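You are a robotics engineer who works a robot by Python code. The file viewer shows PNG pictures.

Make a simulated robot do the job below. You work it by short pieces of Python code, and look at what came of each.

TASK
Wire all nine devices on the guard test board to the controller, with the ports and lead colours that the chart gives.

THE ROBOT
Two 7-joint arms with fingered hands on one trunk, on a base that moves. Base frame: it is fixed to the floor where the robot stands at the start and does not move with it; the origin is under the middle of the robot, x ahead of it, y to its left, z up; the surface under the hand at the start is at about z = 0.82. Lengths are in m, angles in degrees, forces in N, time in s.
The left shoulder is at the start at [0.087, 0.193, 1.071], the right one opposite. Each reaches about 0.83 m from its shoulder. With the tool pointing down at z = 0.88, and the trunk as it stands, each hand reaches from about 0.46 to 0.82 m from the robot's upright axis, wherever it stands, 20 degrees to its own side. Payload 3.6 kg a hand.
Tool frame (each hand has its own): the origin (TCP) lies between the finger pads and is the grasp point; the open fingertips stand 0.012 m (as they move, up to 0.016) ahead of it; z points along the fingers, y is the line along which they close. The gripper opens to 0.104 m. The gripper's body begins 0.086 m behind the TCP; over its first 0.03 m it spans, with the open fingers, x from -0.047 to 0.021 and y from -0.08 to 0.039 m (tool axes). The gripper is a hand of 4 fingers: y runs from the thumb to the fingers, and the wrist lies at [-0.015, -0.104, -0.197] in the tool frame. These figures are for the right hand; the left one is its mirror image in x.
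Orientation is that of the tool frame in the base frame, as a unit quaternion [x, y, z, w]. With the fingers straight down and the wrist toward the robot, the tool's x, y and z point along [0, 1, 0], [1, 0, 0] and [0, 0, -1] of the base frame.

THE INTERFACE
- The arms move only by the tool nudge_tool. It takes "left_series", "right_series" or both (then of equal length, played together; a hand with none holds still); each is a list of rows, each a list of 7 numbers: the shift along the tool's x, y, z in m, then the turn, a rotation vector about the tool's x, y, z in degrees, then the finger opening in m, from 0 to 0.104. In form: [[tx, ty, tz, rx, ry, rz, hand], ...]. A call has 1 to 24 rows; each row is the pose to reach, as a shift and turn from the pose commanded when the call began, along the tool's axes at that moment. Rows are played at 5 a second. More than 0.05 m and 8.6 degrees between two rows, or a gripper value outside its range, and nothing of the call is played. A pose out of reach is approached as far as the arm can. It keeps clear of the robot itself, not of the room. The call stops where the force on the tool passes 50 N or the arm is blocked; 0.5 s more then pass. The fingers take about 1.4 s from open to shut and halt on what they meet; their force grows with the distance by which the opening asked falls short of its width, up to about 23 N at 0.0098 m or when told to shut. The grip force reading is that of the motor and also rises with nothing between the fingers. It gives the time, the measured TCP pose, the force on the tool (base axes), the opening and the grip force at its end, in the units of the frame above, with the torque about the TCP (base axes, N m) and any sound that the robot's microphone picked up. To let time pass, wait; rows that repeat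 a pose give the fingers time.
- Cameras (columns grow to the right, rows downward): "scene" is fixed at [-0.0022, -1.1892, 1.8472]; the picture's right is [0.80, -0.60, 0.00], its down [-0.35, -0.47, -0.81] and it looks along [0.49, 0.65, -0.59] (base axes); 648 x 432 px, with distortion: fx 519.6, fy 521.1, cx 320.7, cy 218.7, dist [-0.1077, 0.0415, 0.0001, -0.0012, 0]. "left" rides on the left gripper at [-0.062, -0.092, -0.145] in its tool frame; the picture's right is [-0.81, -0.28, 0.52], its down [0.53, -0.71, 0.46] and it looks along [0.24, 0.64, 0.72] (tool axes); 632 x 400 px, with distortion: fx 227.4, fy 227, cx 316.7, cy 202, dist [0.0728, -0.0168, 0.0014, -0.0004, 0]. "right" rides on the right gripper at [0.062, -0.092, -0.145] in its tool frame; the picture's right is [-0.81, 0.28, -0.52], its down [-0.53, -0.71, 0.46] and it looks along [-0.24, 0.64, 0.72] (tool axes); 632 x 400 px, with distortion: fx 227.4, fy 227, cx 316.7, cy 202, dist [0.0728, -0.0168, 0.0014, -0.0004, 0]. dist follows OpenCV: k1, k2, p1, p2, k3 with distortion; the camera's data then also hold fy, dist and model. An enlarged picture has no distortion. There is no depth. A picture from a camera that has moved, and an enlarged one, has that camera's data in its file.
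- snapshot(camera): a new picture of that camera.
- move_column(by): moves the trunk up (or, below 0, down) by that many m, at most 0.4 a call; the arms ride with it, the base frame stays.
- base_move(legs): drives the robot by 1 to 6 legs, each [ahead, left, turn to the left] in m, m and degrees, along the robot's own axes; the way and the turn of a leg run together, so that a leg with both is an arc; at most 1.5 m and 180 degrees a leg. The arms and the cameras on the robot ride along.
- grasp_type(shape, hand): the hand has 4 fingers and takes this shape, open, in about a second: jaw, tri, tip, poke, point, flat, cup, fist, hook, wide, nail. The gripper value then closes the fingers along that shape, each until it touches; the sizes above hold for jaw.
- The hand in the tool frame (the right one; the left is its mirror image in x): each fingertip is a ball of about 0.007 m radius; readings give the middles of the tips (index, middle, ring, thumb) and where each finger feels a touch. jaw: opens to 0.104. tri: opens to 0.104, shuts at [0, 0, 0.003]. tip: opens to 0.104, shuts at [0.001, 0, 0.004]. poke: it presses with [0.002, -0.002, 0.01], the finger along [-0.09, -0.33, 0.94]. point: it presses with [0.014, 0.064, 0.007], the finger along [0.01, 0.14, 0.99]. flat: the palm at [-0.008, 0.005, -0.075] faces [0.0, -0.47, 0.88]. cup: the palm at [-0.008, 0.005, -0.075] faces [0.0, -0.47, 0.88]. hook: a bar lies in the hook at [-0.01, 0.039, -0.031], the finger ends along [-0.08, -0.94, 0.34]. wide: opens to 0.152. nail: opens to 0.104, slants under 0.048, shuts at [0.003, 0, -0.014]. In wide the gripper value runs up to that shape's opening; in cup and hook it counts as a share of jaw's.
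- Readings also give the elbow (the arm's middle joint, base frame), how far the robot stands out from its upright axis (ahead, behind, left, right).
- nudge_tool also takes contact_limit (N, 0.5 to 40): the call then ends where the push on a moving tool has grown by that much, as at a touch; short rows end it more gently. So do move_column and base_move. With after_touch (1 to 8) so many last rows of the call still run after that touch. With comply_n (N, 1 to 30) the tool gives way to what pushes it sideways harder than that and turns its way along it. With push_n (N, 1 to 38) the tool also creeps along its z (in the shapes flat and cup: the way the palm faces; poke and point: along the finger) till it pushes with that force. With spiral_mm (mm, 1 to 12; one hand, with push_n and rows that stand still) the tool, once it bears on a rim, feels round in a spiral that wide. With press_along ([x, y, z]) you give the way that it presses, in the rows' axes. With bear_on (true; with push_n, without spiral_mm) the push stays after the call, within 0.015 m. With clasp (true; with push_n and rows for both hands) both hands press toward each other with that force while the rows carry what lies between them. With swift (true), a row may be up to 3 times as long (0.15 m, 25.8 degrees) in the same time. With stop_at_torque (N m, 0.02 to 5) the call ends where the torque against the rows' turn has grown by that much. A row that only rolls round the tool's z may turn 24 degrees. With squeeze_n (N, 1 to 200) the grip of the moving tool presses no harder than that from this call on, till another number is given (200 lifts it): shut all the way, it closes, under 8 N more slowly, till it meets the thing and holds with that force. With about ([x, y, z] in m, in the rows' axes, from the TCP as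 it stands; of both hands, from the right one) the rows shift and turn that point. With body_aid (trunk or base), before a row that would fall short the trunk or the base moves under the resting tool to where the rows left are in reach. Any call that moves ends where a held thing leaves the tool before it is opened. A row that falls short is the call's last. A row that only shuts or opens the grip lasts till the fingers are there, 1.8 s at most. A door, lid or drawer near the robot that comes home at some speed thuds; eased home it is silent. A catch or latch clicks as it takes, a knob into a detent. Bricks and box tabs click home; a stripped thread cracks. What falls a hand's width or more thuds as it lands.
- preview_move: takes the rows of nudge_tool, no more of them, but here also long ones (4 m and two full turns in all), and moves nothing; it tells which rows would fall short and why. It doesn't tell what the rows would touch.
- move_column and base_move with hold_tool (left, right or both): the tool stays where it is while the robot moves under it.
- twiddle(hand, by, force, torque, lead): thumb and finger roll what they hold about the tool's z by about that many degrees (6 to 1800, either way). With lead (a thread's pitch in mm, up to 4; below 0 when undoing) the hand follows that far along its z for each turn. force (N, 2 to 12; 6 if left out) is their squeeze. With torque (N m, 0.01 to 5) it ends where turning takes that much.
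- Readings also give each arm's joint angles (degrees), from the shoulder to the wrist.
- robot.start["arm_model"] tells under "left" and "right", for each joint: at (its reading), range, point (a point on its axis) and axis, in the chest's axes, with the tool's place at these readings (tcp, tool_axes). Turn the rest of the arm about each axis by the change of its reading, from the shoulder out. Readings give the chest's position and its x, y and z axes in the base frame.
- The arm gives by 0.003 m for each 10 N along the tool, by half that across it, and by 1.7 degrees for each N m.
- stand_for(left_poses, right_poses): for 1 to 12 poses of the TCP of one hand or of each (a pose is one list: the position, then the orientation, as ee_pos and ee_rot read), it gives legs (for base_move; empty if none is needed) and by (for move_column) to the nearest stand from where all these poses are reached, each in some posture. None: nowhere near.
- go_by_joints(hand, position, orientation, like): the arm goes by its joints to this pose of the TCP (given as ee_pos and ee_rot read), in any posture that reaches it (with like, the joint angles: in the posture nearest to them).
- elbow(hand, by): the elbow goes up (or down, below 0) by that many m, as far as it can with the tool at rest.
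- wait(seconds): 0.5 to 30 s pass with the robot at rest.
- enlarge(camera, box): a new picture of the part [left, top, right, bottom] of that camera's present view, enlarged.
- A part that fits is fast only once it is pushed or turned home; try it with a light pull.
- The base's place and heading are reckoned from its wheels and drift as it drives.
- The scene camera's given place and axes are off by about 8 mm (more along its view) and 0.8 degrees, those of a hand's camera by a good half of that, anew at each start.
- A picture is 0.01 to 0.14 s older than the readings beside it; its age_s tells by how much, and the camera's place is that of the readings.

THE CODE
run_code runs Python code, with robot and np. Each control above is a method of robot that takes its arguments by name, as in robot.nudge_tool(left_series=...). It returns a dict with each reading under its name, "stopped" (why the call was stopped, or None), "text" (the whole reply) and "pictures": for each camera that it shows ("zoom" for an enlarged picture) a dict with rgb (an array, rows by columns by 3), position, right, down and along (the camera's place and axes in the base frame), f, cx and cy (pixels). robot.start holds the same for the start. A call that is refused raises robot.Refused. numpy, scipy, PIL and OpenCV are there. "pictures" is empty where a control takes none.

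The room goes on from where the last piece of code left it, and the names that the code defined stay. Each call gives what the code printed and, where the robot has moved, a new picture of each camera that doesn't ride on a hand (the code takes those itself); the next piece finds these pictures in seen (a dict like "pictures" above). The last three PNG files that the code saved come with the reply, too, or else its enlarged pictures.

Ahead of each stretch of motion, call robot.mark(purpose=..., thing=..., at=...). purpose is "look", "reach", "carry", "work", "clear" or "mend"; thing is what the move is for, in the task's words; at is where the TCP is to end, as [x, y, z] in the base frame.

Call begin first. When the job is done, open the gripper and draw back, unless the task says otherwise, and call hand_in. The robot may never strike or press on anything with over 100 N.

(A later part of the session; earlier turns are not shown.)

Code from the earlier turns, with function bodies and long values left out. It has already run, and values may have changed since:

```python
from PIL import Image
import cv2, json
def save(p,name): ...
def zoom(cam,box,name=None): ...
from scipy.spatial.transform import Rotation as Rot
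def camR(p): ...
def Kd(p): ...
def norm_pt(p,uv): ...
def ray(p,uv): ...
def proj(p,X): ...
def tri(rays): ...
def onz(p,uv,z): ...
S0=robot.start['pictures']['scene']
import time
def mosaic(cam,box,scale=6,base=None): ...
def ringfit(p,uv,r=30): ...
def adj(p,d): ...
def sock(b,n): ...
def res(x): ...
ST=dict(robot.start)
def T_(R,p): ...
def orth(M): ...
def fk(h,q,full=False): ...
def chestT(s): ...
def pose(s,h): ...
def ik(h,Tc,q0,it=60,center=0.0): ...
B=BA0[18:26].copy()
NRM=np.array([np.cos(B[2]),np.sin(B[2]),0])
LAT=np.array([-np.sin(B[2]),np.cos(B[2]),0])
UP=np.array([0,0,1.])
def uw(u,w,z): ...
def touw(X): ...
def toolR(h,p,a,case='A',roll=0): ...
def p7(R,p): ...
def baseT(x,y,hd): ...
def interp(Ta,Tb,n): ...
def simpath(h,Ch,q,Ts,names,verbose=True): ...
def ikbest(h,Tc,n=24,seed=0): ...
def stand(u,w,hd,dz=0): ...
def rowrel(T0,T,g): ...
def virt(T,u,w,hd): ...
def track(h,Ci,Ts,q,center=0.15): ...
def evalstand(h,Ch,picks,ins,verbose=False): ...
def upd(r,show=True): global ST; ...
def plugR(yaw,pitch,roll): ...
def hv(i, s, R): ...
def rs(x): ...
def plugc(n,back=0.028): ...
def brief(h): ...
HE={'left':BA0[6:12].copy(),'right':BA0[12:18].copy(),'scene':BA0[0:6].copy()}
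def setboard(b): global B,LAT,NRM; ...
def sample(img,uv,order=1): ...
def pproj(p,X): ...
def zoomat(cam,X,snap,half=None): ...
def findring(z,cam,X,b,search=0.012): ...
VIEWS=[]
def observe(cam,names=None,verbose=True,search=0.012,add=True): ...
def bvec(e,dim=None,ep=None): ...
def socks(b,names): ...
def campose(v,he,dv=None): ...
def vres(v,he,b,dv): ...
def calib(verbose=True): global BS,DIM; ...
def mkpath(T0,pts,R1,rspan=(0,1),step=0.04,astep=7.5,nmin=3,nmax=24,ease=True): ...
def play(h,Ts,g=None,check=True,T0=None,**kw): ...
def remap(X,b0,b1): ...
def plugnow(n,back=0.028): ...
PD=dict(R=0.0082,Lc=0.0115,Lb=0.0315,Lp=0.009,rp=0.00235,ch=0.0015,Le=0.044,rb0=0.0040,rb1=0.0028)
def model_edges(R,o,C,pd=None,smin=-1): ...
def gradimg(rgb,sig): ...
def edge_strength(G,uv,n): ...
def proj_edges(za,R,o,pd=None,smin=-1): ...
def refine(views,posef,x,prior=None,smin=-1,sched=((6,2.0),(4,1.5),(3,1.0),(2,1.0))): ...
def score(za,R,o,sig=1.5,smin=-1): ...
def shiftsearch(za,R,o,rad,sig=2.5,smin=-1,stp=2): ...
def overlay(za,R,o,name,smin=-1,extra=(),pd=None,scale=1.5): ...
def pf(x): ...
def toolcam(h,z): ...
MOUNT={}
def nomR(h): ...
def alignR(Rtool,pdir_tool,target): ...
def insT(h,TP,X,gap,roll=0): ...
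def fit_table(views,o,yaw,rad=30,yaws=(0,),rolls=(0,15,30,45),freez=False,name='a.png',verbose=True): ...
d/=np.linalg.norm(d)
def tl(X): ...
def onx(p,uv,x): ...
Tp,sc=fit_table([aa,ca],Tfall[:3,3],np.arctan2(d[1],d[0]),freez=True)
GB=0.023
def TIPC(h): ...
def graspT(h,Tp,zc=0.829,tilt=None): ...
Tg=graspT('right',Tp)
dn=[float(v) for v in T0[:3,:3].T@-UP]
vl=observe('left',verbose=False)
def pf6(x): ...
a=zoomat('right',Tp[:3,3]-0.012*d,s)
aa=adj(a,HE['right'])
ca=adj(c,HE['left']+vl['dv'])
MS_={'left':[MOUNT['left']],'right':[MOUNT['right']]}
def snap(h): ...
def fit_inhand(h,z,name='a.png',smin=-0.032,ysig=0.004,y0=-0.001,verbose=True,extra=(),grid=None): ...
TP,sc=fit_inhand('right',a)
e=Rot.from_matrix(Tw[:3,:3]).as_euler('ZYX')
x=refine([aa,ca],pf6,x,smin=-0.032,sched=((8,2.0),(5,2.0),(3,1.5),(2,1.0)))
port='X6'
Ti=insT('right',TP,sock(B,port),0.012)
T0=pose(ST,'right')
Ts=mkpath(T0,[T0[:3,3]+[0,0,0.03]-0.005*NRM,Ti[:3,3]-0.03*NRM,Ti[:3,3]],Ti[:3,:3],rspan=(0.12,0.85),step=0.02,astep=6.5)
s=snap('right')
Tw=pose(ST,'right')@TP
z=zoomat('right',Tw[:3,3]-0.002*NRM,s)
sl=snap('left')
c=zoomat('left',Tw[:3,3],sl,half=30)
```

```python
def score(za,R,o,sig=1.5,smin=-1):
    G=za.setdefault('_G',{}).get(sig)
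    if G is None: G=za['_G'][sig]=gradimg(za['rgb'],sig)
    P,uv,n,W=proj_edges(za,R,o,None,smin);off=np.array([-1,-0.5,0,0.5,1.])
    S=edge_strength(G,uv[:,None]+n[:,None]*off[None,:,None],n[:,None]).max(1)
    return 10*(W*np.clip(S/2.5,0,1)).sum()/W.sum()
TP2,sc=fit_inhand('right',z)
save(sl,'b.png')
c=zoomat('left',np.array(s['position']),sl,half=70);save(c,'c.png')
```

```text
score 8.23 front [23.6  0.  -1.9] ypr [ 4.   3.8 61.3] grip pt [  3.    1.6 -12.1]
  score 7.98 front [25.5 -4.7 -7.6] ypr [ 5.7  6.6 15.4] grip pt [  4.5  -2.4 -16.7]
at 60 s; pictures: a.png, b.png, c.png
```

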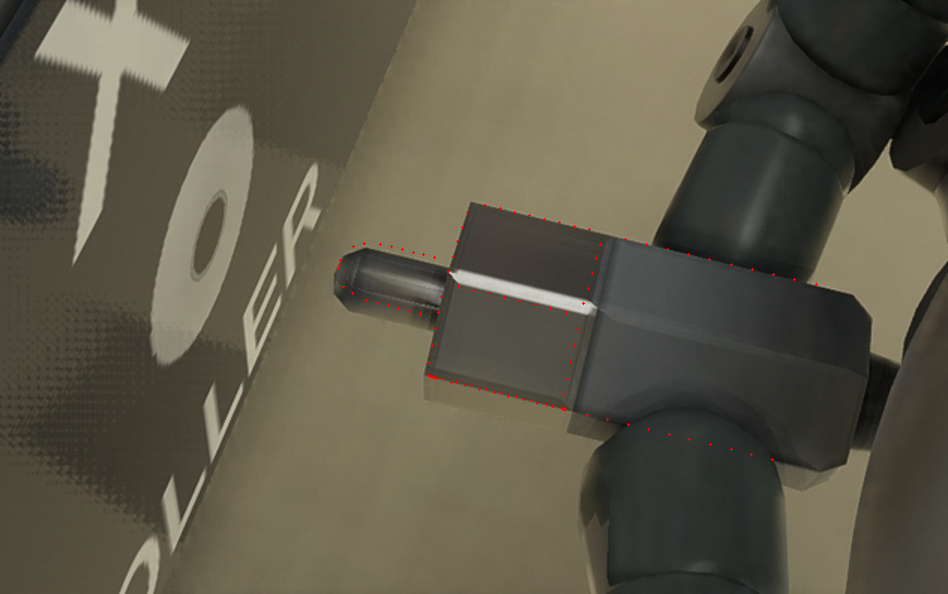

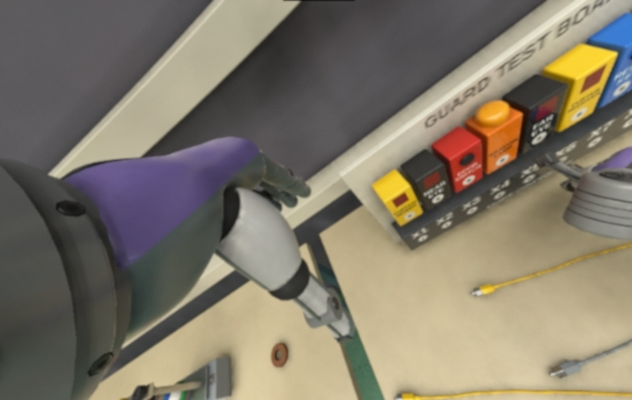

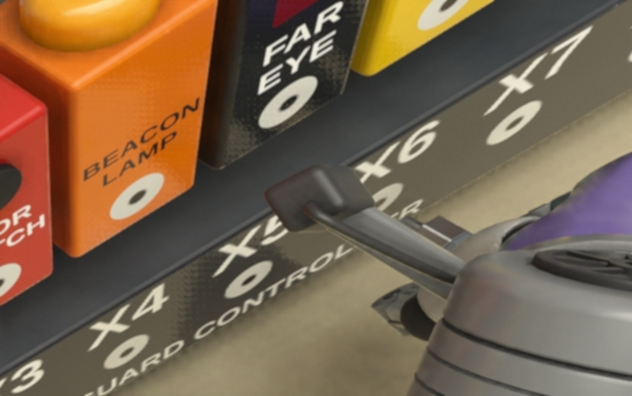

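```python
def facet_score(za,R,o,s1=-0.016):
    """mean spread of colour inside each modelled facet (low is good)"""
    L=za.get('_L')
    if L is None:
        f=cv2.GaussianBlur(za['rgb'].astype(np.float32),(0,0),0.8);L=za['_L']=np.dstack([np.log(f.mean(2)+25)*70,(f[...,0]-f[...,2])/(f.mean(2)+25)*160]).astype(np.float32)
    c=R.T@(np.array(za['position'])-o);ap=PD['R']*np.cos(np.pi/6);tot=0;n=0
    for i in range(6):
        if c[1]*np.cos(np.radians(60*i+30))+c[2]*np.sin(np.radians(60*i+30))<=ap: continue
        for sa,sb in ((-0.0008,-PD['Lc']+0.0007),(-PD['Lc']-0.0004,s1)):
            t=np.linspace(0.1,0.9,9)[:,None,None];ss=np.linspace(sa,sb,8)[None,:,None]
            P=(hv(i,0,PD['R'])*(1-t)+hv(i+1,0,PD['R'])*t+ss*np.array([1.,0,0])).reshape(-1,3)@R.T+o
            uv=pproj(za,P).astype(np.float32);v=cv2.remap(L,uv[:,:1],uv[:,1:],cv2.INTER_LINEAR)[:,0]
            tot+=np.minimum(np.linalg.norm(v-np.median(v,0),axis=1),10).sum();n+=len(v)
    return tot/n
def fit_inhand(h,z,name='a.png',smin=-0.032,verbose=True,extra=(),g=None,top=10):
    za=toolcam(h,z);Rn=nomR(h);m=1 if h=='right' else -1
    g0=np.array([0.004*m,-0.002,-0.017]) if g is None else np.array(g);C=np.array(za['position'])
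    def pf(x): return Rn@plugR(x[3],x[4],x[5]),x[:3],None
    cands=[]
    for rl in range(0,60,10):
      cc=[]
      for yw,pt in [(yw,pt) for yw in(-6,0,6) for pt in(-4,5,14)]:
        a=np.radians([yw,pt,rl]);R=Rn@plugR(*a);o=g0+GB*R[:,0]
        sc,D=shiftsearch(za,R,o,42,smin=smin,stp=3,sig=2.5)
        oo,vv=ray(za,pproj(za,o)+D);cc.append((sc,np.r_[oo+vv*np.linalg.norm(o-C),a]))
      cc.sort(key=lambda t:-t[0]);cands+=cc[:2]
    out=[]
    def prior(x):
        R,o,_=pf(x);return np.array([((o-GB*R[:,0])[1]-g0[1])/0.003,x[3]/0.2,x[4]/0.3])
    def ev(x):
        R,o,_=pf(x);a_,b_=score(za,R,o,1.0,smin),facet_score(za,R,o);return (a_-b_,a_,b_,x)
    for sc,x in cands:
        out.append(ev(refine([za],pf,x,prior,smin,sched=((9,2.5),(6,2.0),(4,1.5),(2,1.0)))))
    rng=np.random.default_rng(0)
    for it in range(2):
        out.sort(key=lambda t:-t[0]);best=[t[3] for t in out[:2]]
        for x in best:
            for _ in range(5):
                v=(x[:3]-C)/np.linalg.norm(x[:3]-C)
                x1=x+np.r_[v*rng.normal()*0.003+rng.normal(size=3)*0.0003,np.radians(rng.normal(size=3)*[1.5,1.5,4])]
                out.append(ev(refine([za],pf,x1,prior,smin,sched=((5,1.5),(3,1.0),(2,1.0),(2,1.0)))))
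    out.sort(key=lambda t:-t[0]);sc,_,_,x=out[0];R,o,_=pf(x)
    if verbose:
        shown=[]
        for s_,a_,b_,x_ in out:
            if any(np.linalg.norm(x_[:3]-y[:3])<0.0008 for y in shown): continue
            shown.append(x_);print(f'  score {s_:.2f} ({a_:.2f},{b_:.2f}) front',np.round(x_[:3]*1000,1),'ypr',np.round(np.degrees(x_[3:]),1),'grip pt',np.round((x_[:3]-GB*pf(x_)[0][:,0])*1000,1))
            if len(shown)>=3: break
    if name: overlay(za,R,o,name,smin,extra)
    return T_(R,o),sc
t=time.time();TP2,sc=fit_inhand('right',z);print(time.time()-t)
```

```text
score 4.31 (8.05,3.74) front [25.5 -4.8 -7.8] ypr [ 5.4  6.2 15.3] grip pt [  4.6  -2.6 -17.1]
  score 4.25 (8.18,3.93) front [25.2 -4.  -6.7] ypr [ 5.5  6.4 16.2] grip pt [  4.3  -1.9 -15.8]
  score 4.09 (8.10,4.01) front [24.5 -3.3 -5.7] ypr [ 4.   3.5 16.5] grip pt [  4.   -1.7 -15.9]
7.968712329864502
at 60 s; pictures: a.png
```

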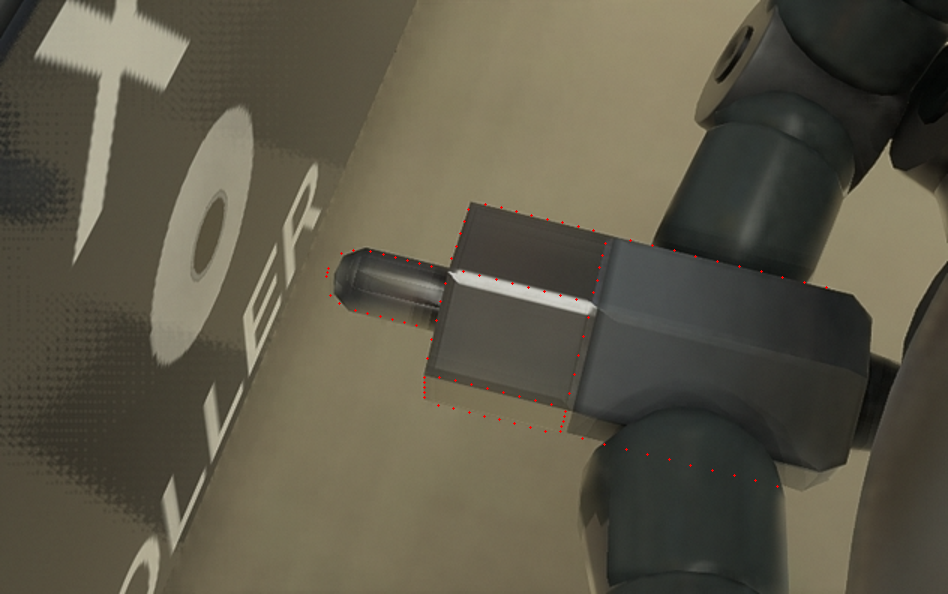

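```python
def rectplug(za,T,name,s=(-0.040,0.014),t=0.011,px=25):
    R,o=T[:3,:3],T[:3,3];c=np.array(za['position'])-o;e=np.cross(R[:,0],c);e/=np.linalg.norm(e)
    ss=np.arange(s[1],s[0],-0.001/px);tt=np.arange(-t,t,0.001/px)
    P=o+ss[None,:,None]*R[:,0]+tt[:,None,None]*e;uv=pproj(za,P).astype(np.float32)
    im=cv2.remap(za['rgb'],uv[...,0],uv[...,1],cv2.INTER_CUBIC);im=(255*(im/255.)**0.7).astype('uint8').copy()
    for m in range(int(s[0]*1000),int(s[1]*1000)+1):
        x=int(round((s[1]*1000-m)*px));cv2.line(im,(x,0),(x,16 if m%5==0 else 7),(255,0,0),1)
        if m%5==0: cv2.putText(im,str(m),(x-10,32),0,0.5,(255,0,0),1)
    for m in range(-10,11):
        y=int(round((m+t*1000)*px));cv2.line(im,(0,y),(16 if m%5==0 else 7,y),(255,0,0),1)
    print('view angle from side',np.degrees(np.arcsin(c@R[:,0]/np.linalg.norm(c))),np.linalg.norm(c))
    if name: Image.fromarray(im).save(name)
    return im
rectplug(toolcam('right',z),TP2,'a.png');
rectplug(aa,T_(*pf6(x)[:2]),'b.png');
```

```text
view angle from side -3.8264493120401815 0.16702546860534725
view angle from side -6.2809029958186855 0.17003872925447228
at 60 s; pictures: a.png, b.png
```

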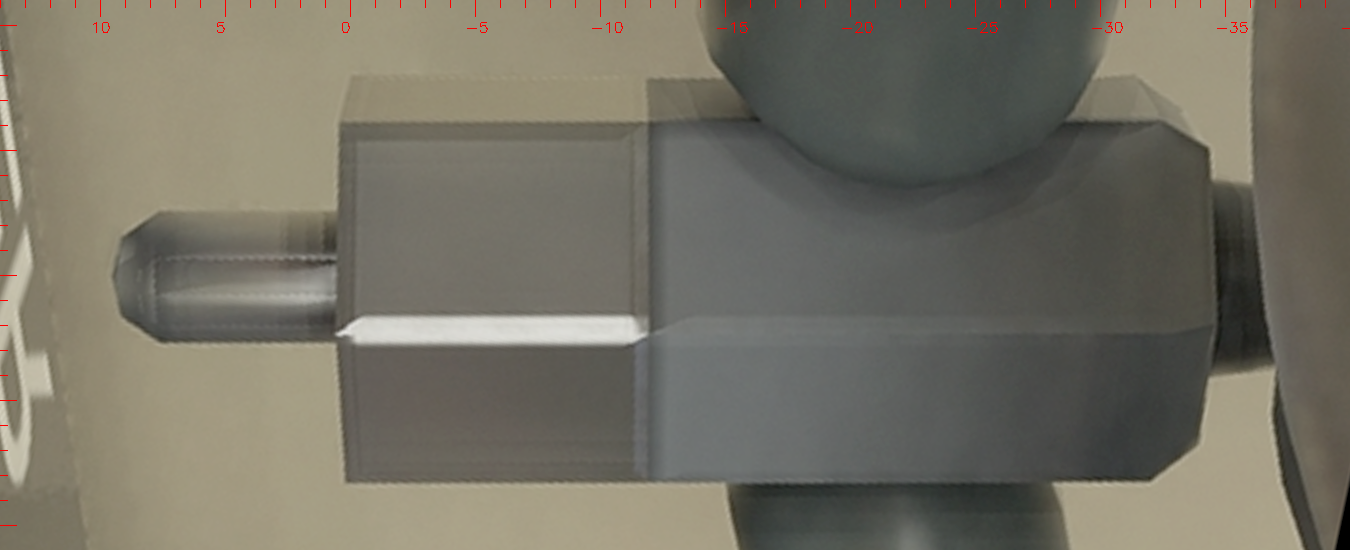

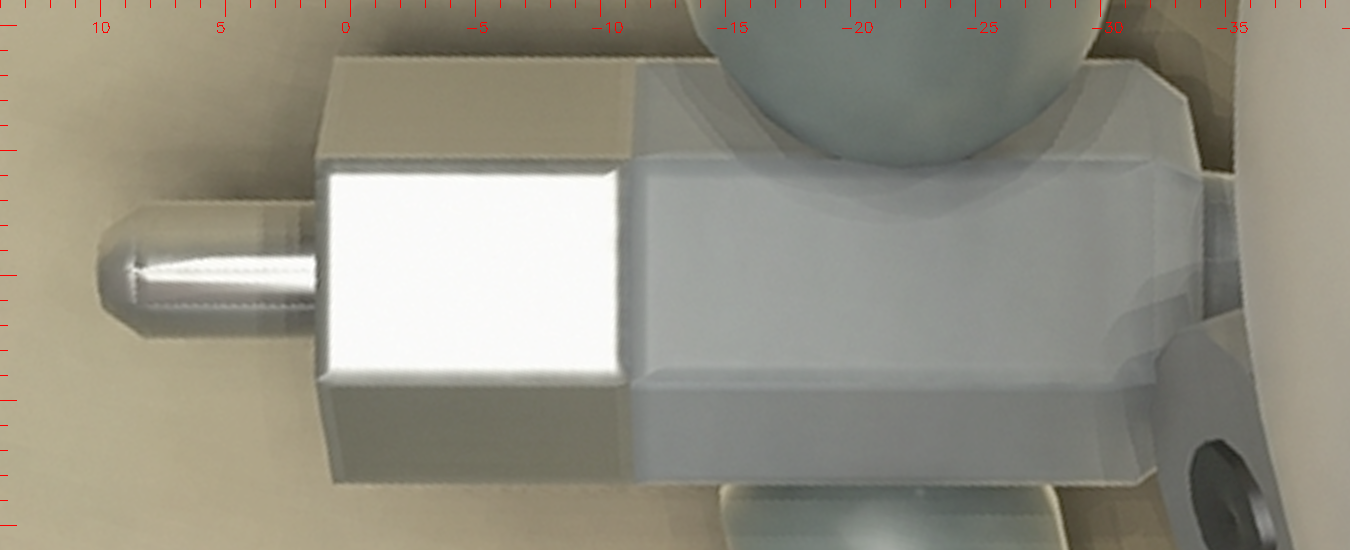

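```python
PD.update(R=0.0085,Lc=0.012,Lb=0.032,Lp=0.009,rp=0.00268,ch=0.0015,Le=0.0445)
def model_edges(R,o,C,pd=None,smin=-1):
    pd=pd or PD;c=R.T@(C-o);P=[];Tn=[];W=[]
    def seg(a,b,n,w):
        a=np.array(a,float);b=np.array(b,float);t=(np.arange(n)+0.5)/n*0.9+0.05
        p=a+(b-a)*t[:,None];k=p[:,0]>smin
        P.append(p[k]);Tn.append(np.repeat([(b-a)/np.linalg.norm(b-a)],k.sum(),0));W.append(np.full(k.sum(),w))
    Rr=pd['R'];ap=Rr*np.cos(np.pi/6)
    vis=[c[1]*np.cos(np.radians(60*i+30))+c[2]*np.sin(np.radians(60*i+30))>ap for i in range(6)]
    for i in range(6):
        if vis[i] or vis[i-1]:
            sil=vis[i]!=vis[i-1]
            seg(hv(i,0,Rr),hv(i,-pd['Lc'],Rr),8,1.0 if sil else 0.35)
            if sil:
                seg(hv(i,-pd['Lc'],Rr),hv(i,-pd['Lb'],Rr),10,0.8)
                seg(hv(i,-pd['Lb'],Rr),hv(i,-0.034,Rr-0.002),3,1.0)
        if vis[i]:
            seg(hv(i,-pd['Lc'],Rr),hv(i+1,-pd['Lc'],Rr),5,0.7)
            if c[0]>-0.034-0.08: seg(hv(i,-0.034,Rr-0.002),hv(i+1,-0.034,Rr-0.002),4,0.7)
        if vis[i] or c[0]>0: seg(hv(i,0,Rr),hv(i+1,0,Rr),5,0.7)
    e=np.array([0,c[1],c[2]]);dd=np.linalg.norm(e);e/=dd;sdir=np.cross([1,0,0],e);X=np.array([1.,0,0])
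    s0=max(0.0,-c[0]/dd*Rr*1.1)+0.0005 if c[0]<0 else 0.0005
    for sg in (1,-1):
        if s0<pd['Lp']-pd['ch']-0.001: seg(X*s0+sg*sdir*pd['rp'],X*(pd['Lp']-pd['ch'])+sg*sdir*pd['rp'],6,1.5)
        seg(X*(pd['Lp']-pd['ch'])+sg*sdir*pd['rp'],X*(pd['Lp']+0.0001)+sg*sdir*0.0015,3,1.2)
        seg(-X*0.036+sg*sdir*(pd['rb0']-0.0003),-X*pd['Le']+sg*sdir*pd['rb1'],4,0.3)
    tip=X*(pd['Lp']+0.0002)+e*0.0015*np.sign(pd['Lp']-c[0])
    seg(tip-sdir*0.0006,tip+sdir*0.0006,3,1.5)
    P=np.vstack(P);Tn=np.vstack(Tn);return P@R.T+o,Tn@R.T,np.concatenate(W)
TP2,sc=fit_inhand('right',z,smin=-0.0345)
v=observe('right',search=0.006);calib()
def toolT(h,v):
    """tool pose in the board-consistent frame, from a socket view"""
    R,p=campose(v,HE[h],v['dv']);Cc=toolcam(h,dict(f=1,cx=0,cy=0))
    return T_(R,p)@np.linalg.inv(T_(camR(Cc),Cc['position']))
Tt=toolT('right',v);Tw=Tt@TP2;tip=Tw[:3,3]+PD['Lp']*Tw[:3,0]
print('tip-socket uwz mm',(touw(tip)-touw(sock(B,port)))*1000,'axis lat,up deg',np.degrees([Tw[:3,0]@LAT,Tw[2,0]]),Tt[:3,3]-pose(ST,'right')[:3,3])
```

```text
score 5.40 (8.84,3.44) front [25.5 -4.4 -7.3] ypr [ 5.7  6.6 10.9] grip pt [  4.5  -2.1 -16.4]
  score 4.63 (8.40,3.77) front [25.3 -3.9 -6.5] ypr [ 6.3  7.  14.7] grip pt [  4.3  -1.4 -15.4]
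  score 3.68 (7.58,3.90) front [24.9 -2.5 -4.1] ypr [ 7.8  9.7 16.4] grip pt [  3.5   0.5 -12. ]
right X5:120,10.9,[1.5, 3.3] X6:120,10.8,[2.9, 3.5] X7:119,10.8,[4.5, 3.8] X8:119,10.8,[6.4, 4.0] X9:106,10.8,[8.5, 4.2]
cost 14.5 n 356 max 1.3
scene [-3.39  4.28  2.06 -0.46 -0.09  0.3 ] +- [3.79 2.15 2.82 0.05 0.15 0.11]
left [ 1.22  3.16 -2.97  0.15 -0.4   0.4 ] +- [1.49 1.19 1.43 0.11 0.1  0.14]
right [-0.44 -3.81  0.8   0.04 -0.25  0.2 ] +- [0.6  1.2  1.2  0.07 0.13 0.14]
dim [0.06   0.8965 1.0266] [0.0001 0.0016 0.0016] EP0 [0.8933 0.0582 0.1749] EP [0.8935 0.0576 0.176 ] [0.0007 0.0006 0.0031]
last dv [array([ 0.  , -0.02,  0.04,  0.01, -0.  ,  0.02]), array([ 0.45, -0.08,  0.35,  0.01,  0.08,  0.02])]
tip-socket uwz mm [ 2.4273 12.6225  3.1379] axis lat,up deg [3.6681 3.2409] [-0.0014 -0.0008  0.    ]
at 60 s; pictures: a.png
```

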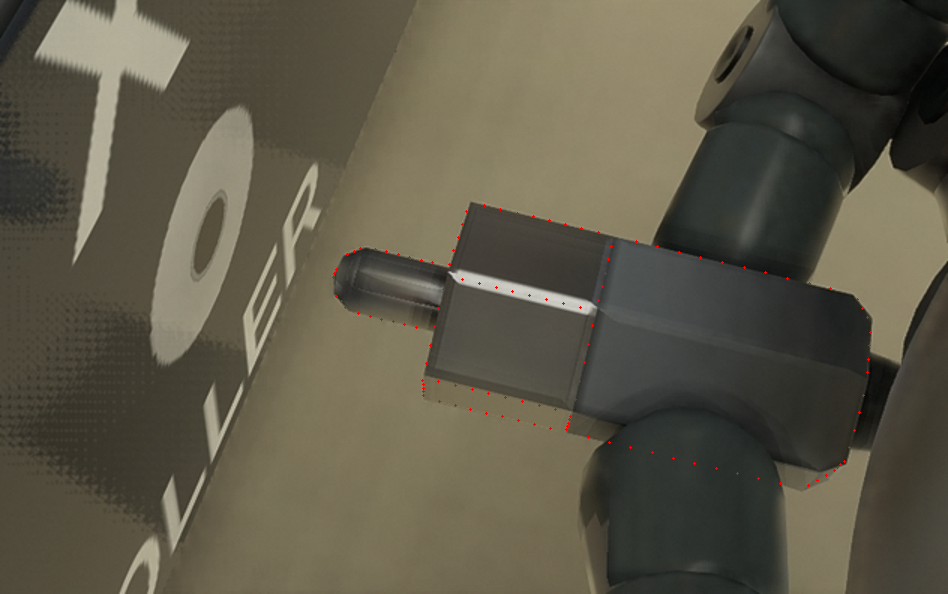

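```python
def insT2(Tt,TP,X,gap):
    R=alignR(Tt[:3,:3],TP[:3,0],NRM);tip=TP[:3,3]+PD['Lp']*TP[:3,0]
    return T_(R,X-gap*NRM-R@tip)
def measure(h,port,TP,name='a.png',verbose=True,g=None):
    s=snap(h);Tw=pose(ST,h)@TP
    z=zoomat(h,Tw[:3,3]-0.004*Tw[:3,0],s)
    TPn,sc=fit_inhand(h,z,name=None,smin=-0.0345,verbose=verbose,g=g)
    v=observe(h,search=0.007,verbose=False);calib(False)
    Tt=toolT(h,v);Tw=Tt@TPn;tip=Tw[:3,3]+PD['Lp']*Tw[:3,0]
    X=sock(B,port);Ti=np.linalg.inv(Tt)
    overlay(toolcam(h,z),TPn[:3,:3],TPn[:3,3],name,-0.0345,extra=[Ti[:3,:3]@(X-k*NRM)+Ti[:3,3] for k in(0,0.005,0.01)])
    print(' sockets',list(v['ob']),'dv',np.round(v['dv']*([1000]*3+[57.3]*3),2))
    print(' tip-socket uwz mm',np.round((touw(tip)-touw(X))*1000,2),'axis lat,up deg',np.round(np.degrees([Tw[:3,0]@LAT,Tw[2,0]]),1))
    return Tt,TPn
X=sock(B,port)
Ts=[insT2(Tt,TP2,X,g) for g in (0.008,0.004,0.002)];Ts[0]=interp(Tt,insT2(Tt,TP2,X,0.006),3)[1]
robot.mark(purpose='work',thing='grey plug into port X6',at=[float(v) for v in insT2(Tt,TP2,X,-0.009)[:3,3]])
r=play('right',Ts,0.0,T0=Tt,check=False)
Tt,TP3=measure('right',port,TP2)
```

```text
t=61.4 stop=None uwz=[-0.063   0.0311  0.8791] F=[-0.6, -0.8, 0.8] gap=0.0105 gf=11.9 q=[78, 22, -55, 67, 9, -99, 131] elb=[-0.08  0.37  1.06]
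   > right_touch: [[0.0033, 0.0064, -0.0166], -, -, [0.0021, -0.0094, -0.0138]]
  score 5.43 (8.87,3.44) front [25.2 -4.2 -7.4] ypr [ 5.7  6.8 10.6] grip pt [  4.1  -1.9 -16.4]
  score 4.02 (8.08,4.05) front [24.7 -3.1 -5.6] ypr [ 6.6  6.8 15. ] grip pt [  3.6  -0.4 -14.5]
  score 3.99 (7.93,3.94) front [24.5 -2.6 -4.8] ypr [ 6.5  8.  16. ] grip pt [  3.3  -0.1 -13.3]
 sockets ['X5', 'X6', 'X7', 'X8', 'X9'] dv [ 0.21 -0.07  0.37 -0.03  0.01 -0.01]
 tip-socket uwz mm [-0.4   2.86 -0.12] axis lat,up deg [0.1 0.4]
at 61 s; pictures: scene, a.png
```

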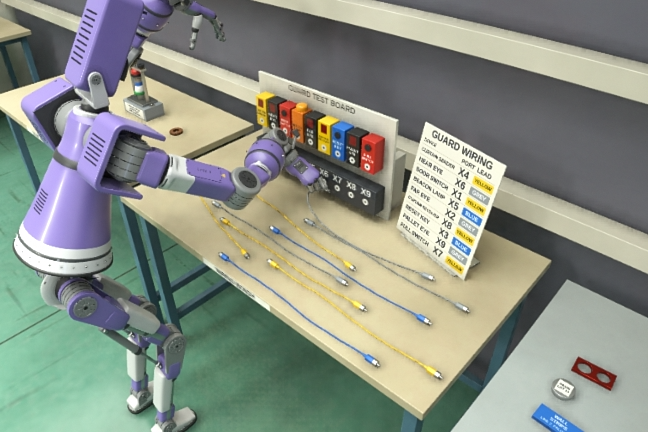

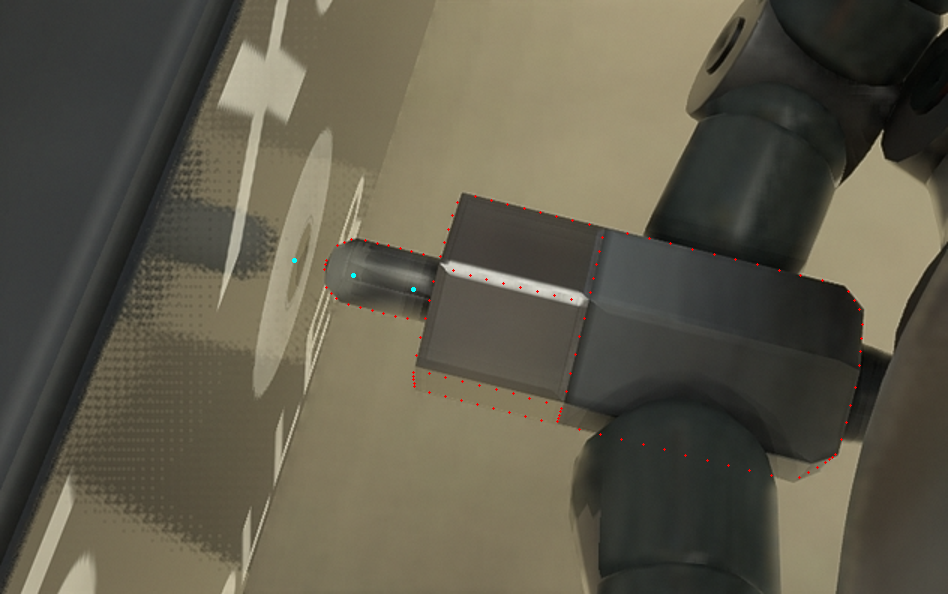

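```python
v=VIEWS[-1];Rc,pc=campose(v,HE['right'],v['dv']);print('cam uwz',touw(pc),ST['stands out'])
sl=snap('left');c=zoomat('left',pc,sl,half=36);save(c,'c.png')
b=zoomat('scene',pc,S0,half=30);save(b,'b.png')
ca=adj(c,HE['left']);ba=adj(b,HE['scene']);print(pproj(ca,pc),pproj(ba,pc),np.linalg.norm(ca['position']-pc)/c['f']*1000)
Rr=baseT(*ST['robot x, y, heading']);print((np.linalg.inv(Rr)@np.r_[pc,1])[:3],(np.linalg.inv(Rr)@np.r_[pose(ST,'right')[:3,3],1])[:3])
```

```text
cam uwz [0.0263 0.0223 1.039 ] [0.663, 0.26, 0.396, 0.364]
[318.6668 201.0119] [324.4008 221.4426] 0.25769049110315806
[ 0.6517 -0.1619  1.039 ] [ 0.6462 -0.2515  0.8791]
at 61 s; pictures: c.png, b.png
```

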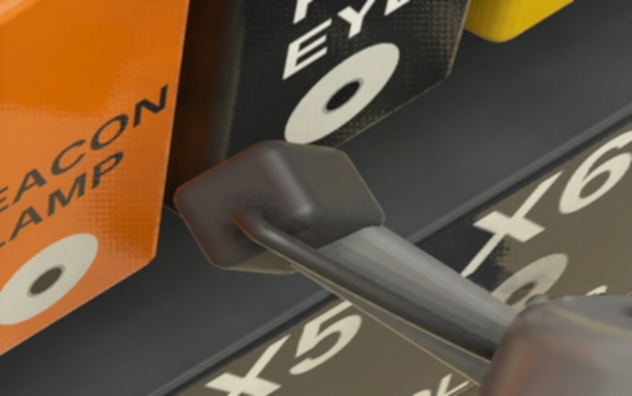

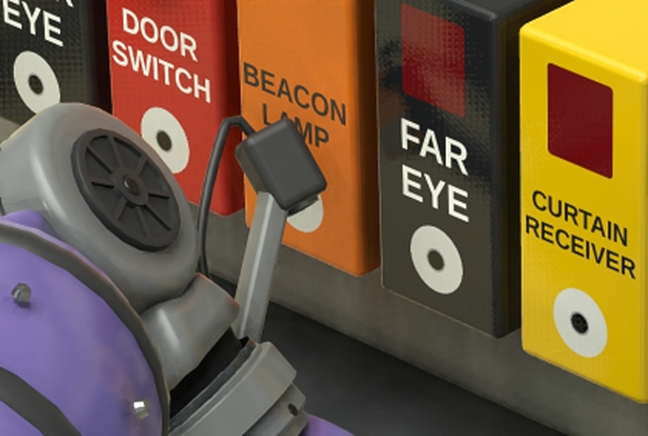

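```python
CAMW=0.0165
def insR(h,Tt,TP):
    """tool orientation that lines the plug up as far as the camera's clearance at home allows"""
    R=alignR(Tt[:3,:3],TP[:3,0],NRM);cam=np.array(toolcam(h,dict(f=1,cx=0,cy=0))['position'])
    dv=R@(cam-TP[:3,3]);w=-dv@NRM;ang=0
    if w<CAMW:
        per=dv-(dv@NRM)*NRM;L=np.linalg.norm(per);ang=(CAMW-w)/L
        R=Rot.from_rotvec(np.cross(NRM,per/L)*ang).as_matrix()@R
    return R,np.degrees(ang),-(R@(cam-TP[:3,3]))@NRM
def tipT(R,TP,X,gap,st=0.006):
    """the point st along the pin lies on the socket's axis; the tip is gap in front of the face"""
    pt=TP[:3,3]+st*TP[:3,0];return T_(R,X-(gap+PD['Lp']-st)*NRM-R@pt)
X=sock(B,port);R,ang,cw=insR('right',Tt,TP3);print(ang,cw)
Ts=[tipT(R,TP3,X,g) for g in np.arange(0.0015,-0.0125,-0.0015)]
r=play('right',Ts,0.0,T0=Tt,check=False,contact_limit=7);print(r['text'].split('\n')[-1])
s=snap('right');z=zoomat('right',X-0.012*NRM,s);TP4,sc=fit_inhand('right',z,smin=-0.0345)
Tw=pose(ST,'right')@TP4;print((touw(Tw[:3,3])-touw(X))*1000,np.array(ST['right_contact_force'])@np.array([LAT,-NRM,UP]).T)
```

```text
2.460561496957512 0.016489197490390625
t=63.5 stop=stopped in row 8 (right hand): the force on the tool changed by as much as was asked; the commanded pose now lies on the row's line, as far along as the tool got uwz=[-0.065   0.0235  0.8786] F=[-3.3, -0.6, -1.5] gap=0.0099 gf=11.9 q=[77, 22, -55, 66, 8, -96, 131] elb=[-0.08  0.37  1.06]
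   > right_touch: [[0.0033, 0.0073, -0.0147], -, -, [0.0024, -0.0075, -0.0138]]
   > stopped in row 8 (right hand): the force on the tool changed by as much as was asked; the commanded pose now lies on the row's line, as far along as the tool got
stopped in row 8 (right hand): the force on the tool changed by as much as was asked; the commanded pose now lies on the row's line, as far along as the tool got
  score 4.55 (8.30,3.75) front [24.2 -5.4 -9.1] ypr [8.7 8.8 5.6] grip pt [  3.   -1.9 -17.3]
  score 4.12 (8.10,3.98) front [23.9 -5.  -8.5] ypr [ 8.1  8.  68.4] grip pt [  2.8  -1.8 -17. ]
  score 3.70 (8.47,4.77) front [20.1 -0.  -2.2] ypr [ 2.2 -2.5  1.7] grip pt [  0.7   0.9 -14.6]
[-1.0787  5.1007  0.6781] [-0.0123  3.3541 -1.5   ]
at 64 s; pictures: scene, a.png
```

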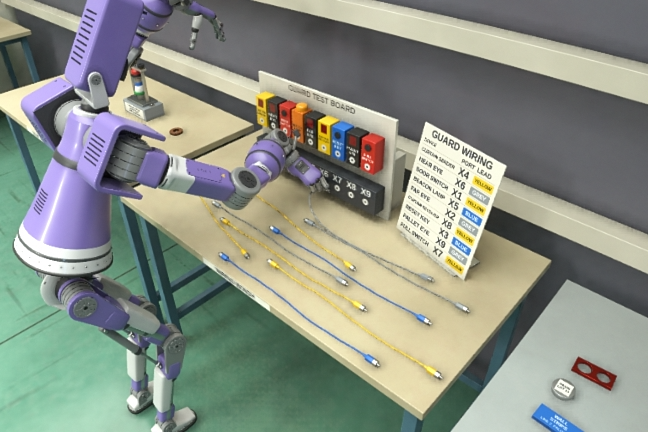

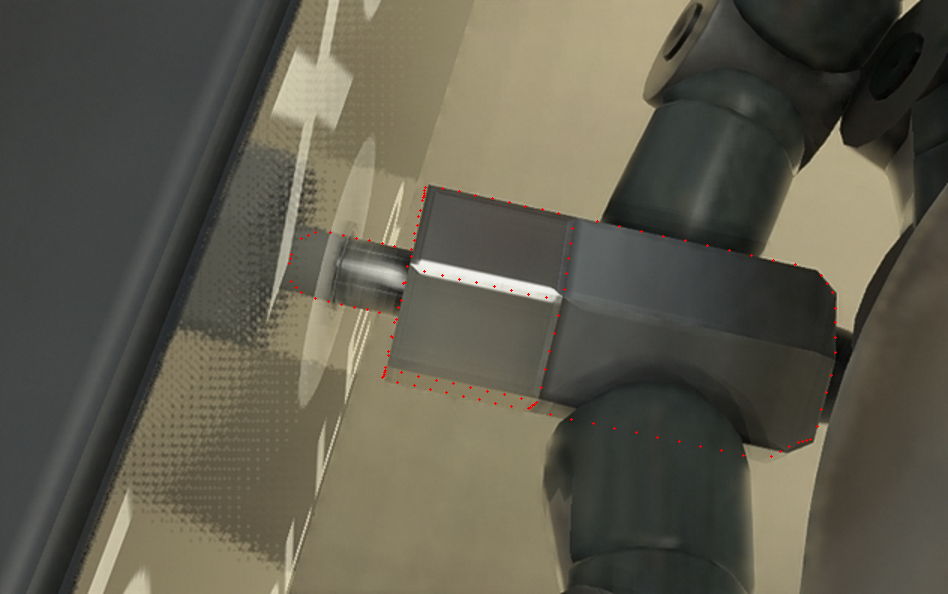

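```python
def Fuw(h): return np.round(np.array(ST[h+'_contact_force'])@np.array([LAT,-NRM,UP]).T,1)
T0=pose(ST,'right');Ts=[T_(T0[:3,:3],T0[:3,3]+NRM*k) for k in (0.0015,0.003,0.0045,0.006,0.007,0.008)]
r=play('right',Ts,0.0,check=False,contact_limit=11);print(r['text'].split('\n')[-2:],Fuw('right'))
s=snap('right');z=zoomat('right',X-0.012*NRM,s);TP4,sc=fit_inhand('right',z,smin=-0.0345)
Tw=pose(ST,'right')@TP4;print((touw(Tw[:3,3])-touw(X))*1000,touw(adj(s,HE['right'])['position']))
```

```text
t=65.8 stop=None uwz=[-0.0633  0.017   0.8791] F=[-6.2, -2.1, -0.1] gap=0.0087 gf=11.9 q=[78, 20, -55, 64, 8, -95, 130] elb=[-0.08  0.37  1.06]
   > right_touch: [[0.004, 0.0054, -0.0139], -, -, [0.0036, -0.0076, -0.0155]]
['chest position: [0.2375, 0.1575, 1.2259]', 'chest axes: [[0.9083, 0.1259, -0.3989], [-0.1373, 0.9905, 0.0], [0.3951, 0.0548, 0.917]]'] [-1.   6.5 -0.1]
  score 1.40 (6.36,4.97) front [ 20.1  -4.5 -10.9] ypr [13.6 15.4 -1.2] grip pt [ -1.6   0.7 -16.4]
  score 1.33 (5.86,4.53) front [ 20.6  -5.4 -12. ] ypr [13.2 15.7  2.2] grip pt [ -1.2  -0.3 -17.4]
  score 0.91 (5.54,4.63) front [19.3 -3.4 -9.3] ypr [12.  13.2  0.6] grip pt [ -2.3   1.2 -15.7]
[0.1365 3.0516 1.0484] [0.0252 0.0133 1.0376]
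at 66 s; pictures: scene, a.png
```

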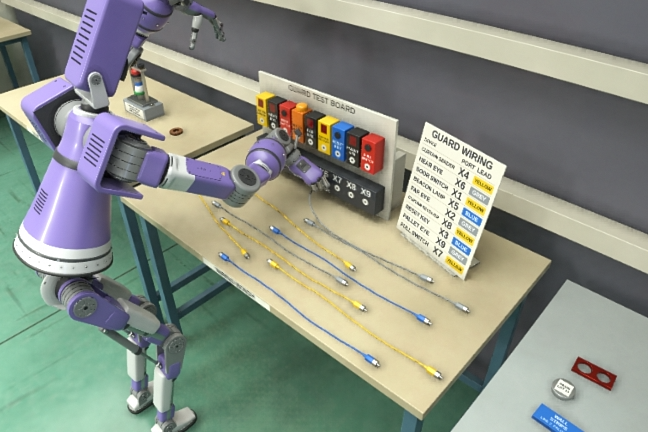

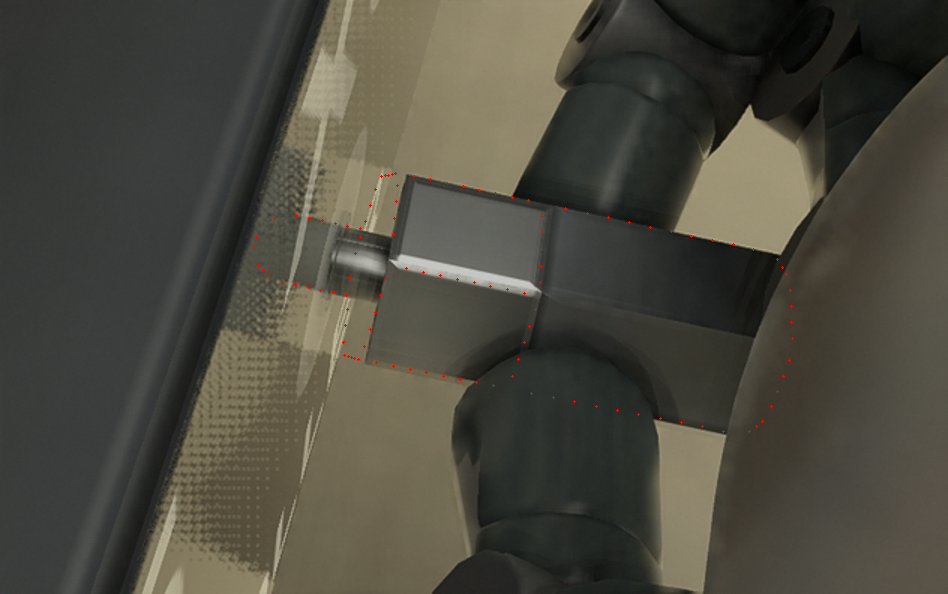

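```python
b=zoomat('scene',X-0.02*NRM,S0,half=27);save(b,'b.png')
sl=snap('left');c=zoomat('left',X-0.02*NRM,sl,half=30);save(c,'c.png')
za=toolcam('right',z);Rn=nomR('right')
def pf(x): return Rn@plugR(x[3],x[4],x[5]),x[:3],None
for ypr in ((4,5,0),(8,9,0),(12,14,0)):
    R_=Rn@plugR(*np.radians(ypr));oo,vv=ray(za,(392/1.5,268/1.5));x0=np.r_[oo+vv*0.167,np.radians(ypr)]
    x=refine([za],pf,x0,None,-0.028,sched=((6,2.0),(4,1.5),(3,1.0),(2,1.0)));print(x[:3]*1000,np.degrees(x[3:]),score(za,*pf(x)[:2],1.0,-0.028))
overlay(za,*pf(x)[:2],'a.png',-0.028);print(ST['right_wrist_torque'])
```

```text
[18.3213 -3.3002 -9.7712] [7.0524 5.5568 0.0409] 7.7443732204367475
[ 18.6397  -3.8435 -10.6159] [ 8.4018  7.7966 -0.1964] 8.07168496053889
[18.1772 -3.2774 -9.907 ] [ 9.562   9.5585 -0.2627] 7.647925446208975
[-0.03, -0.08, 0.0]
at 66 s; pictures: b.png, c.png, a.png
```

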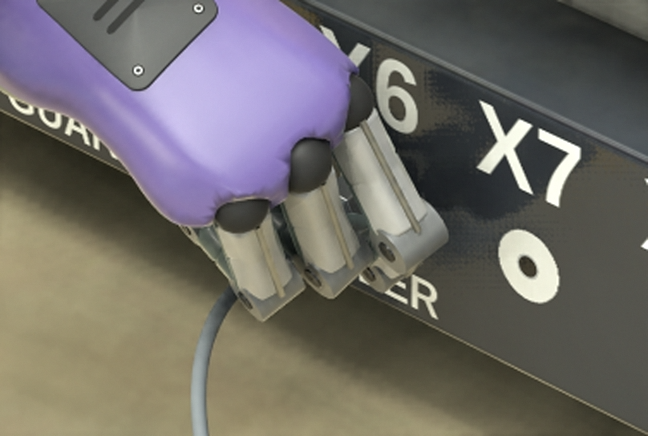

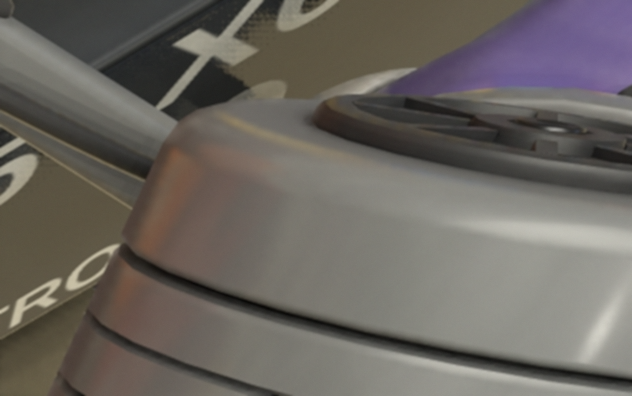

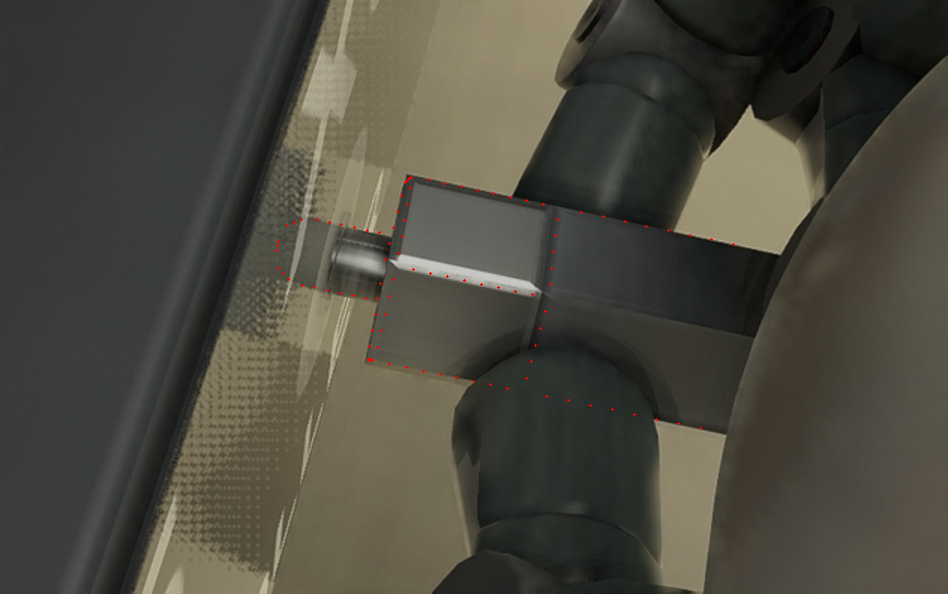

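```python
robot.mark(purpose='mend',thing='grey plug half in port X6',at=[float(v) for v in pose(ST,'right')[:3,3]-0.009*NRM])
T0=pose(ST,'right');Ts=[T_(T0[:3,:3],T0[:3,3]-NRM*k) for k in (0.001,0.002,0.003,0.003,0.003)]
r=play('right',Ts,0.0,check=False);print(Fuw('right'),[l for l in r['text'].split('\n') if 'mean' in l])
s=snap('right');z=zoomat('right',X-0.012*NRM,s);save(z,'a.png')
```

```text
t=67.4 stop=None uwz=[-0.0618  0.0183  0.8793] F=[-1.8, 0.3, 1.0] gap=0.0082 gf=5.3 q=[78, 20, -54, 64, 8, -96, 130] elb=[-0.08  0.37  1.06]
   > right_touch: [[0.0044, 0.0056, -0.0141], -, -, [0.003, -0.0086, -0.0142]]
[0.6 1.7 1. ] ['left_mean force: [-0.15, 0.03, 0.04]', 'right_mean force: [-1.33, -0.16, -0.83]']
at 67 s; pictures: scene, a.png
```

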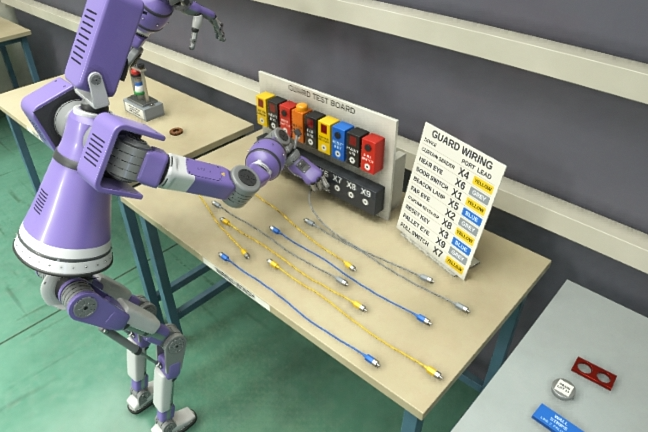

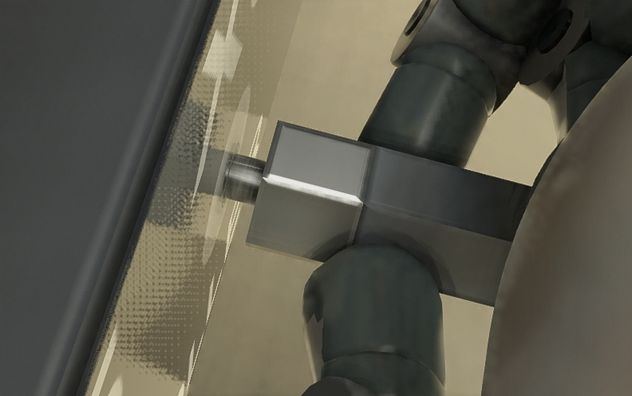

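```python
def meanF(r,h):
    k=h+'_mean force'
    return np.round(np.array(r[k])@np.array([LAT,-NRM,UP]).T,2) if k in r else None
T0=pose(ST,'right');Ts=[T_(T0[:3,:3],T0[:3,3]-NRM*k) for k in (0.001,0.002,0.003,0.003,0.003)]
r=play('right',Ts,0.0,check=False);print(Fuw('right'),meanF(r,'right'),ST['right_fingertips'])
s=snap('right');z=zoomat('right',X-0.012*NRM,s);save(z,'a.png')
```

```text
t=68.8 stop=None uwz=[-0.063   0.0206  0.8785] F=[3.1, 1.2, 0.6] gap=0.0089 gf=11.6 q=[78, 21, -54, 65, 8, -96, 130] elb=[-0.08  0.37  1.06]
   > right_touch: [[0.0042, 0.006, -0.0142], -, -, [0.0047, -0.009, -0.0142]]
[ 0.6 -3.3  0.6] [ 0.55 -3.43 -0.15] [[0.004, 0.0094, -0.0152], [-0.0089, -0.0031, -0.0581], [-0.0247, -0.0036, -0.0653], [0.0041, -0.014, -0.0152]]
at 69 s; pictures: scene, a.png
```

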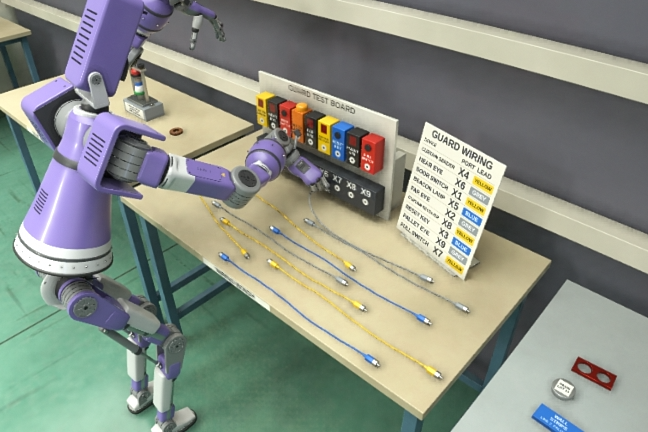

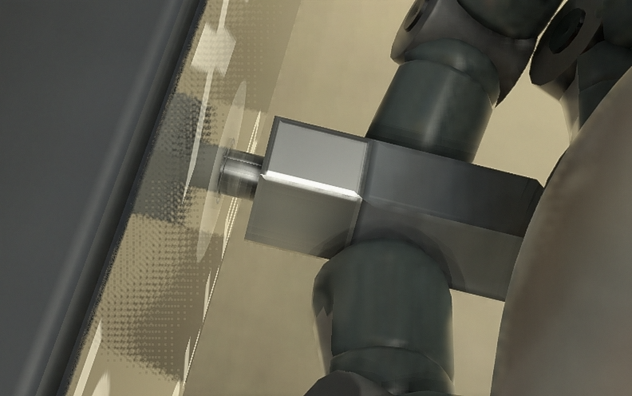

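```python
v=observe('right',search=0.005,verbose=True,add=True);calib(False)
T0=pose(ST,'right');Tt=toolT('right',v) if len(v['ob'])>=3 else T0
print(Tt[:3,3]-T0[:3,3])
Rg=toolR('right',NRM,26);Tg=T_(Rg,X-(0.0047+0.026)*NRM+0.0003*UP-Rg@np.array([0.003,-0.0015,-0.0148]))
print(rowrel(Tt,Tg,0))
Tb=T_(Tt[:3,:3],Tt[:3,3]+0.002*NRM)
r=play('right',[Tb,Tb]+interp(Tb,Tg,3),[0.022]*5,T0=Tt,check=False);print(Fuw('right'))
s=snap('right');z=zoomat('right',X-0.02*NRM,s);save(z,'a.png')
v=observe('right',search=0.005,verbose=False);calib(False);Tt=toolT('right',v)
za=adj(z,HE['right']+v['dv'])
def pfs(x): return plugR(B[2]+x[1],x[2],x[3]),X-x[0]*NRM+(x[0]+0.003)*(LAT*-x[1]+UP*-x[2])+LAT*x[4]+UP*x[5],None
x=refine([za],pfs,[0.0047,0,0,0,0,0],lambda x:np.r_[x[4:]/0.0005,x[1:3]/0.1],-0.0345,sched=((10,2.5),(6,2.0),(4,1.5),(3,1.0),(2,1.0)));print(x[[0,4,5]]*1000,np.degrees(x[1:4]))
overlay(za,*pfs(x)[:2],'a.png',-0.0345);Tp_=np.linalg.inv(Tt)@T_(*pfs(x)[:2]);print(Tp_[:3,3]-0.026*Tp_[:3,0],ST['right_fingertips'])
```

```text
right X5:119,11.2,[-0.8, -0.9] X6:89,11.2,[-1.5, -1.2] X7:109,11.3,[-2.5, -1.7] X8:92,11.3,[-4.1, -2.2] X9:71,11.3,[-5.8, -2.8]
[ 0.0003 -0.     -0.    ]
[-0.00452239822149525, -0.0010293547690588684, -0.006149803074775695, 1.89225113900734, 1.0935418653497309, -4.105933838772653, 0.0]
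t=70.5 stop=None uwz=[-0.062   0.0279  0.8827] F=[-0.2, 0.9, -0.2] gap=0.0222 gf=0.1 q=[75, 25, -54, 73, 8, -95, 129] elb=[-0.1   0.38  1.05]
[ 0.9  0.  -0.2]
[ 4.8281 -0.2773 -0.252 ] [ 1.5291  2.6958 -0.4084]
[ 0.003  -0.0004 -0.0124] [[0.0029, 0.0188, -0.0142], [-0.0097, -0.0045, -0.0476], [-0.0251, -0.0075, -0.056], [0.0029, -0.0195, -0.0149]]
at 71 s; pictures: scene, a.png
```

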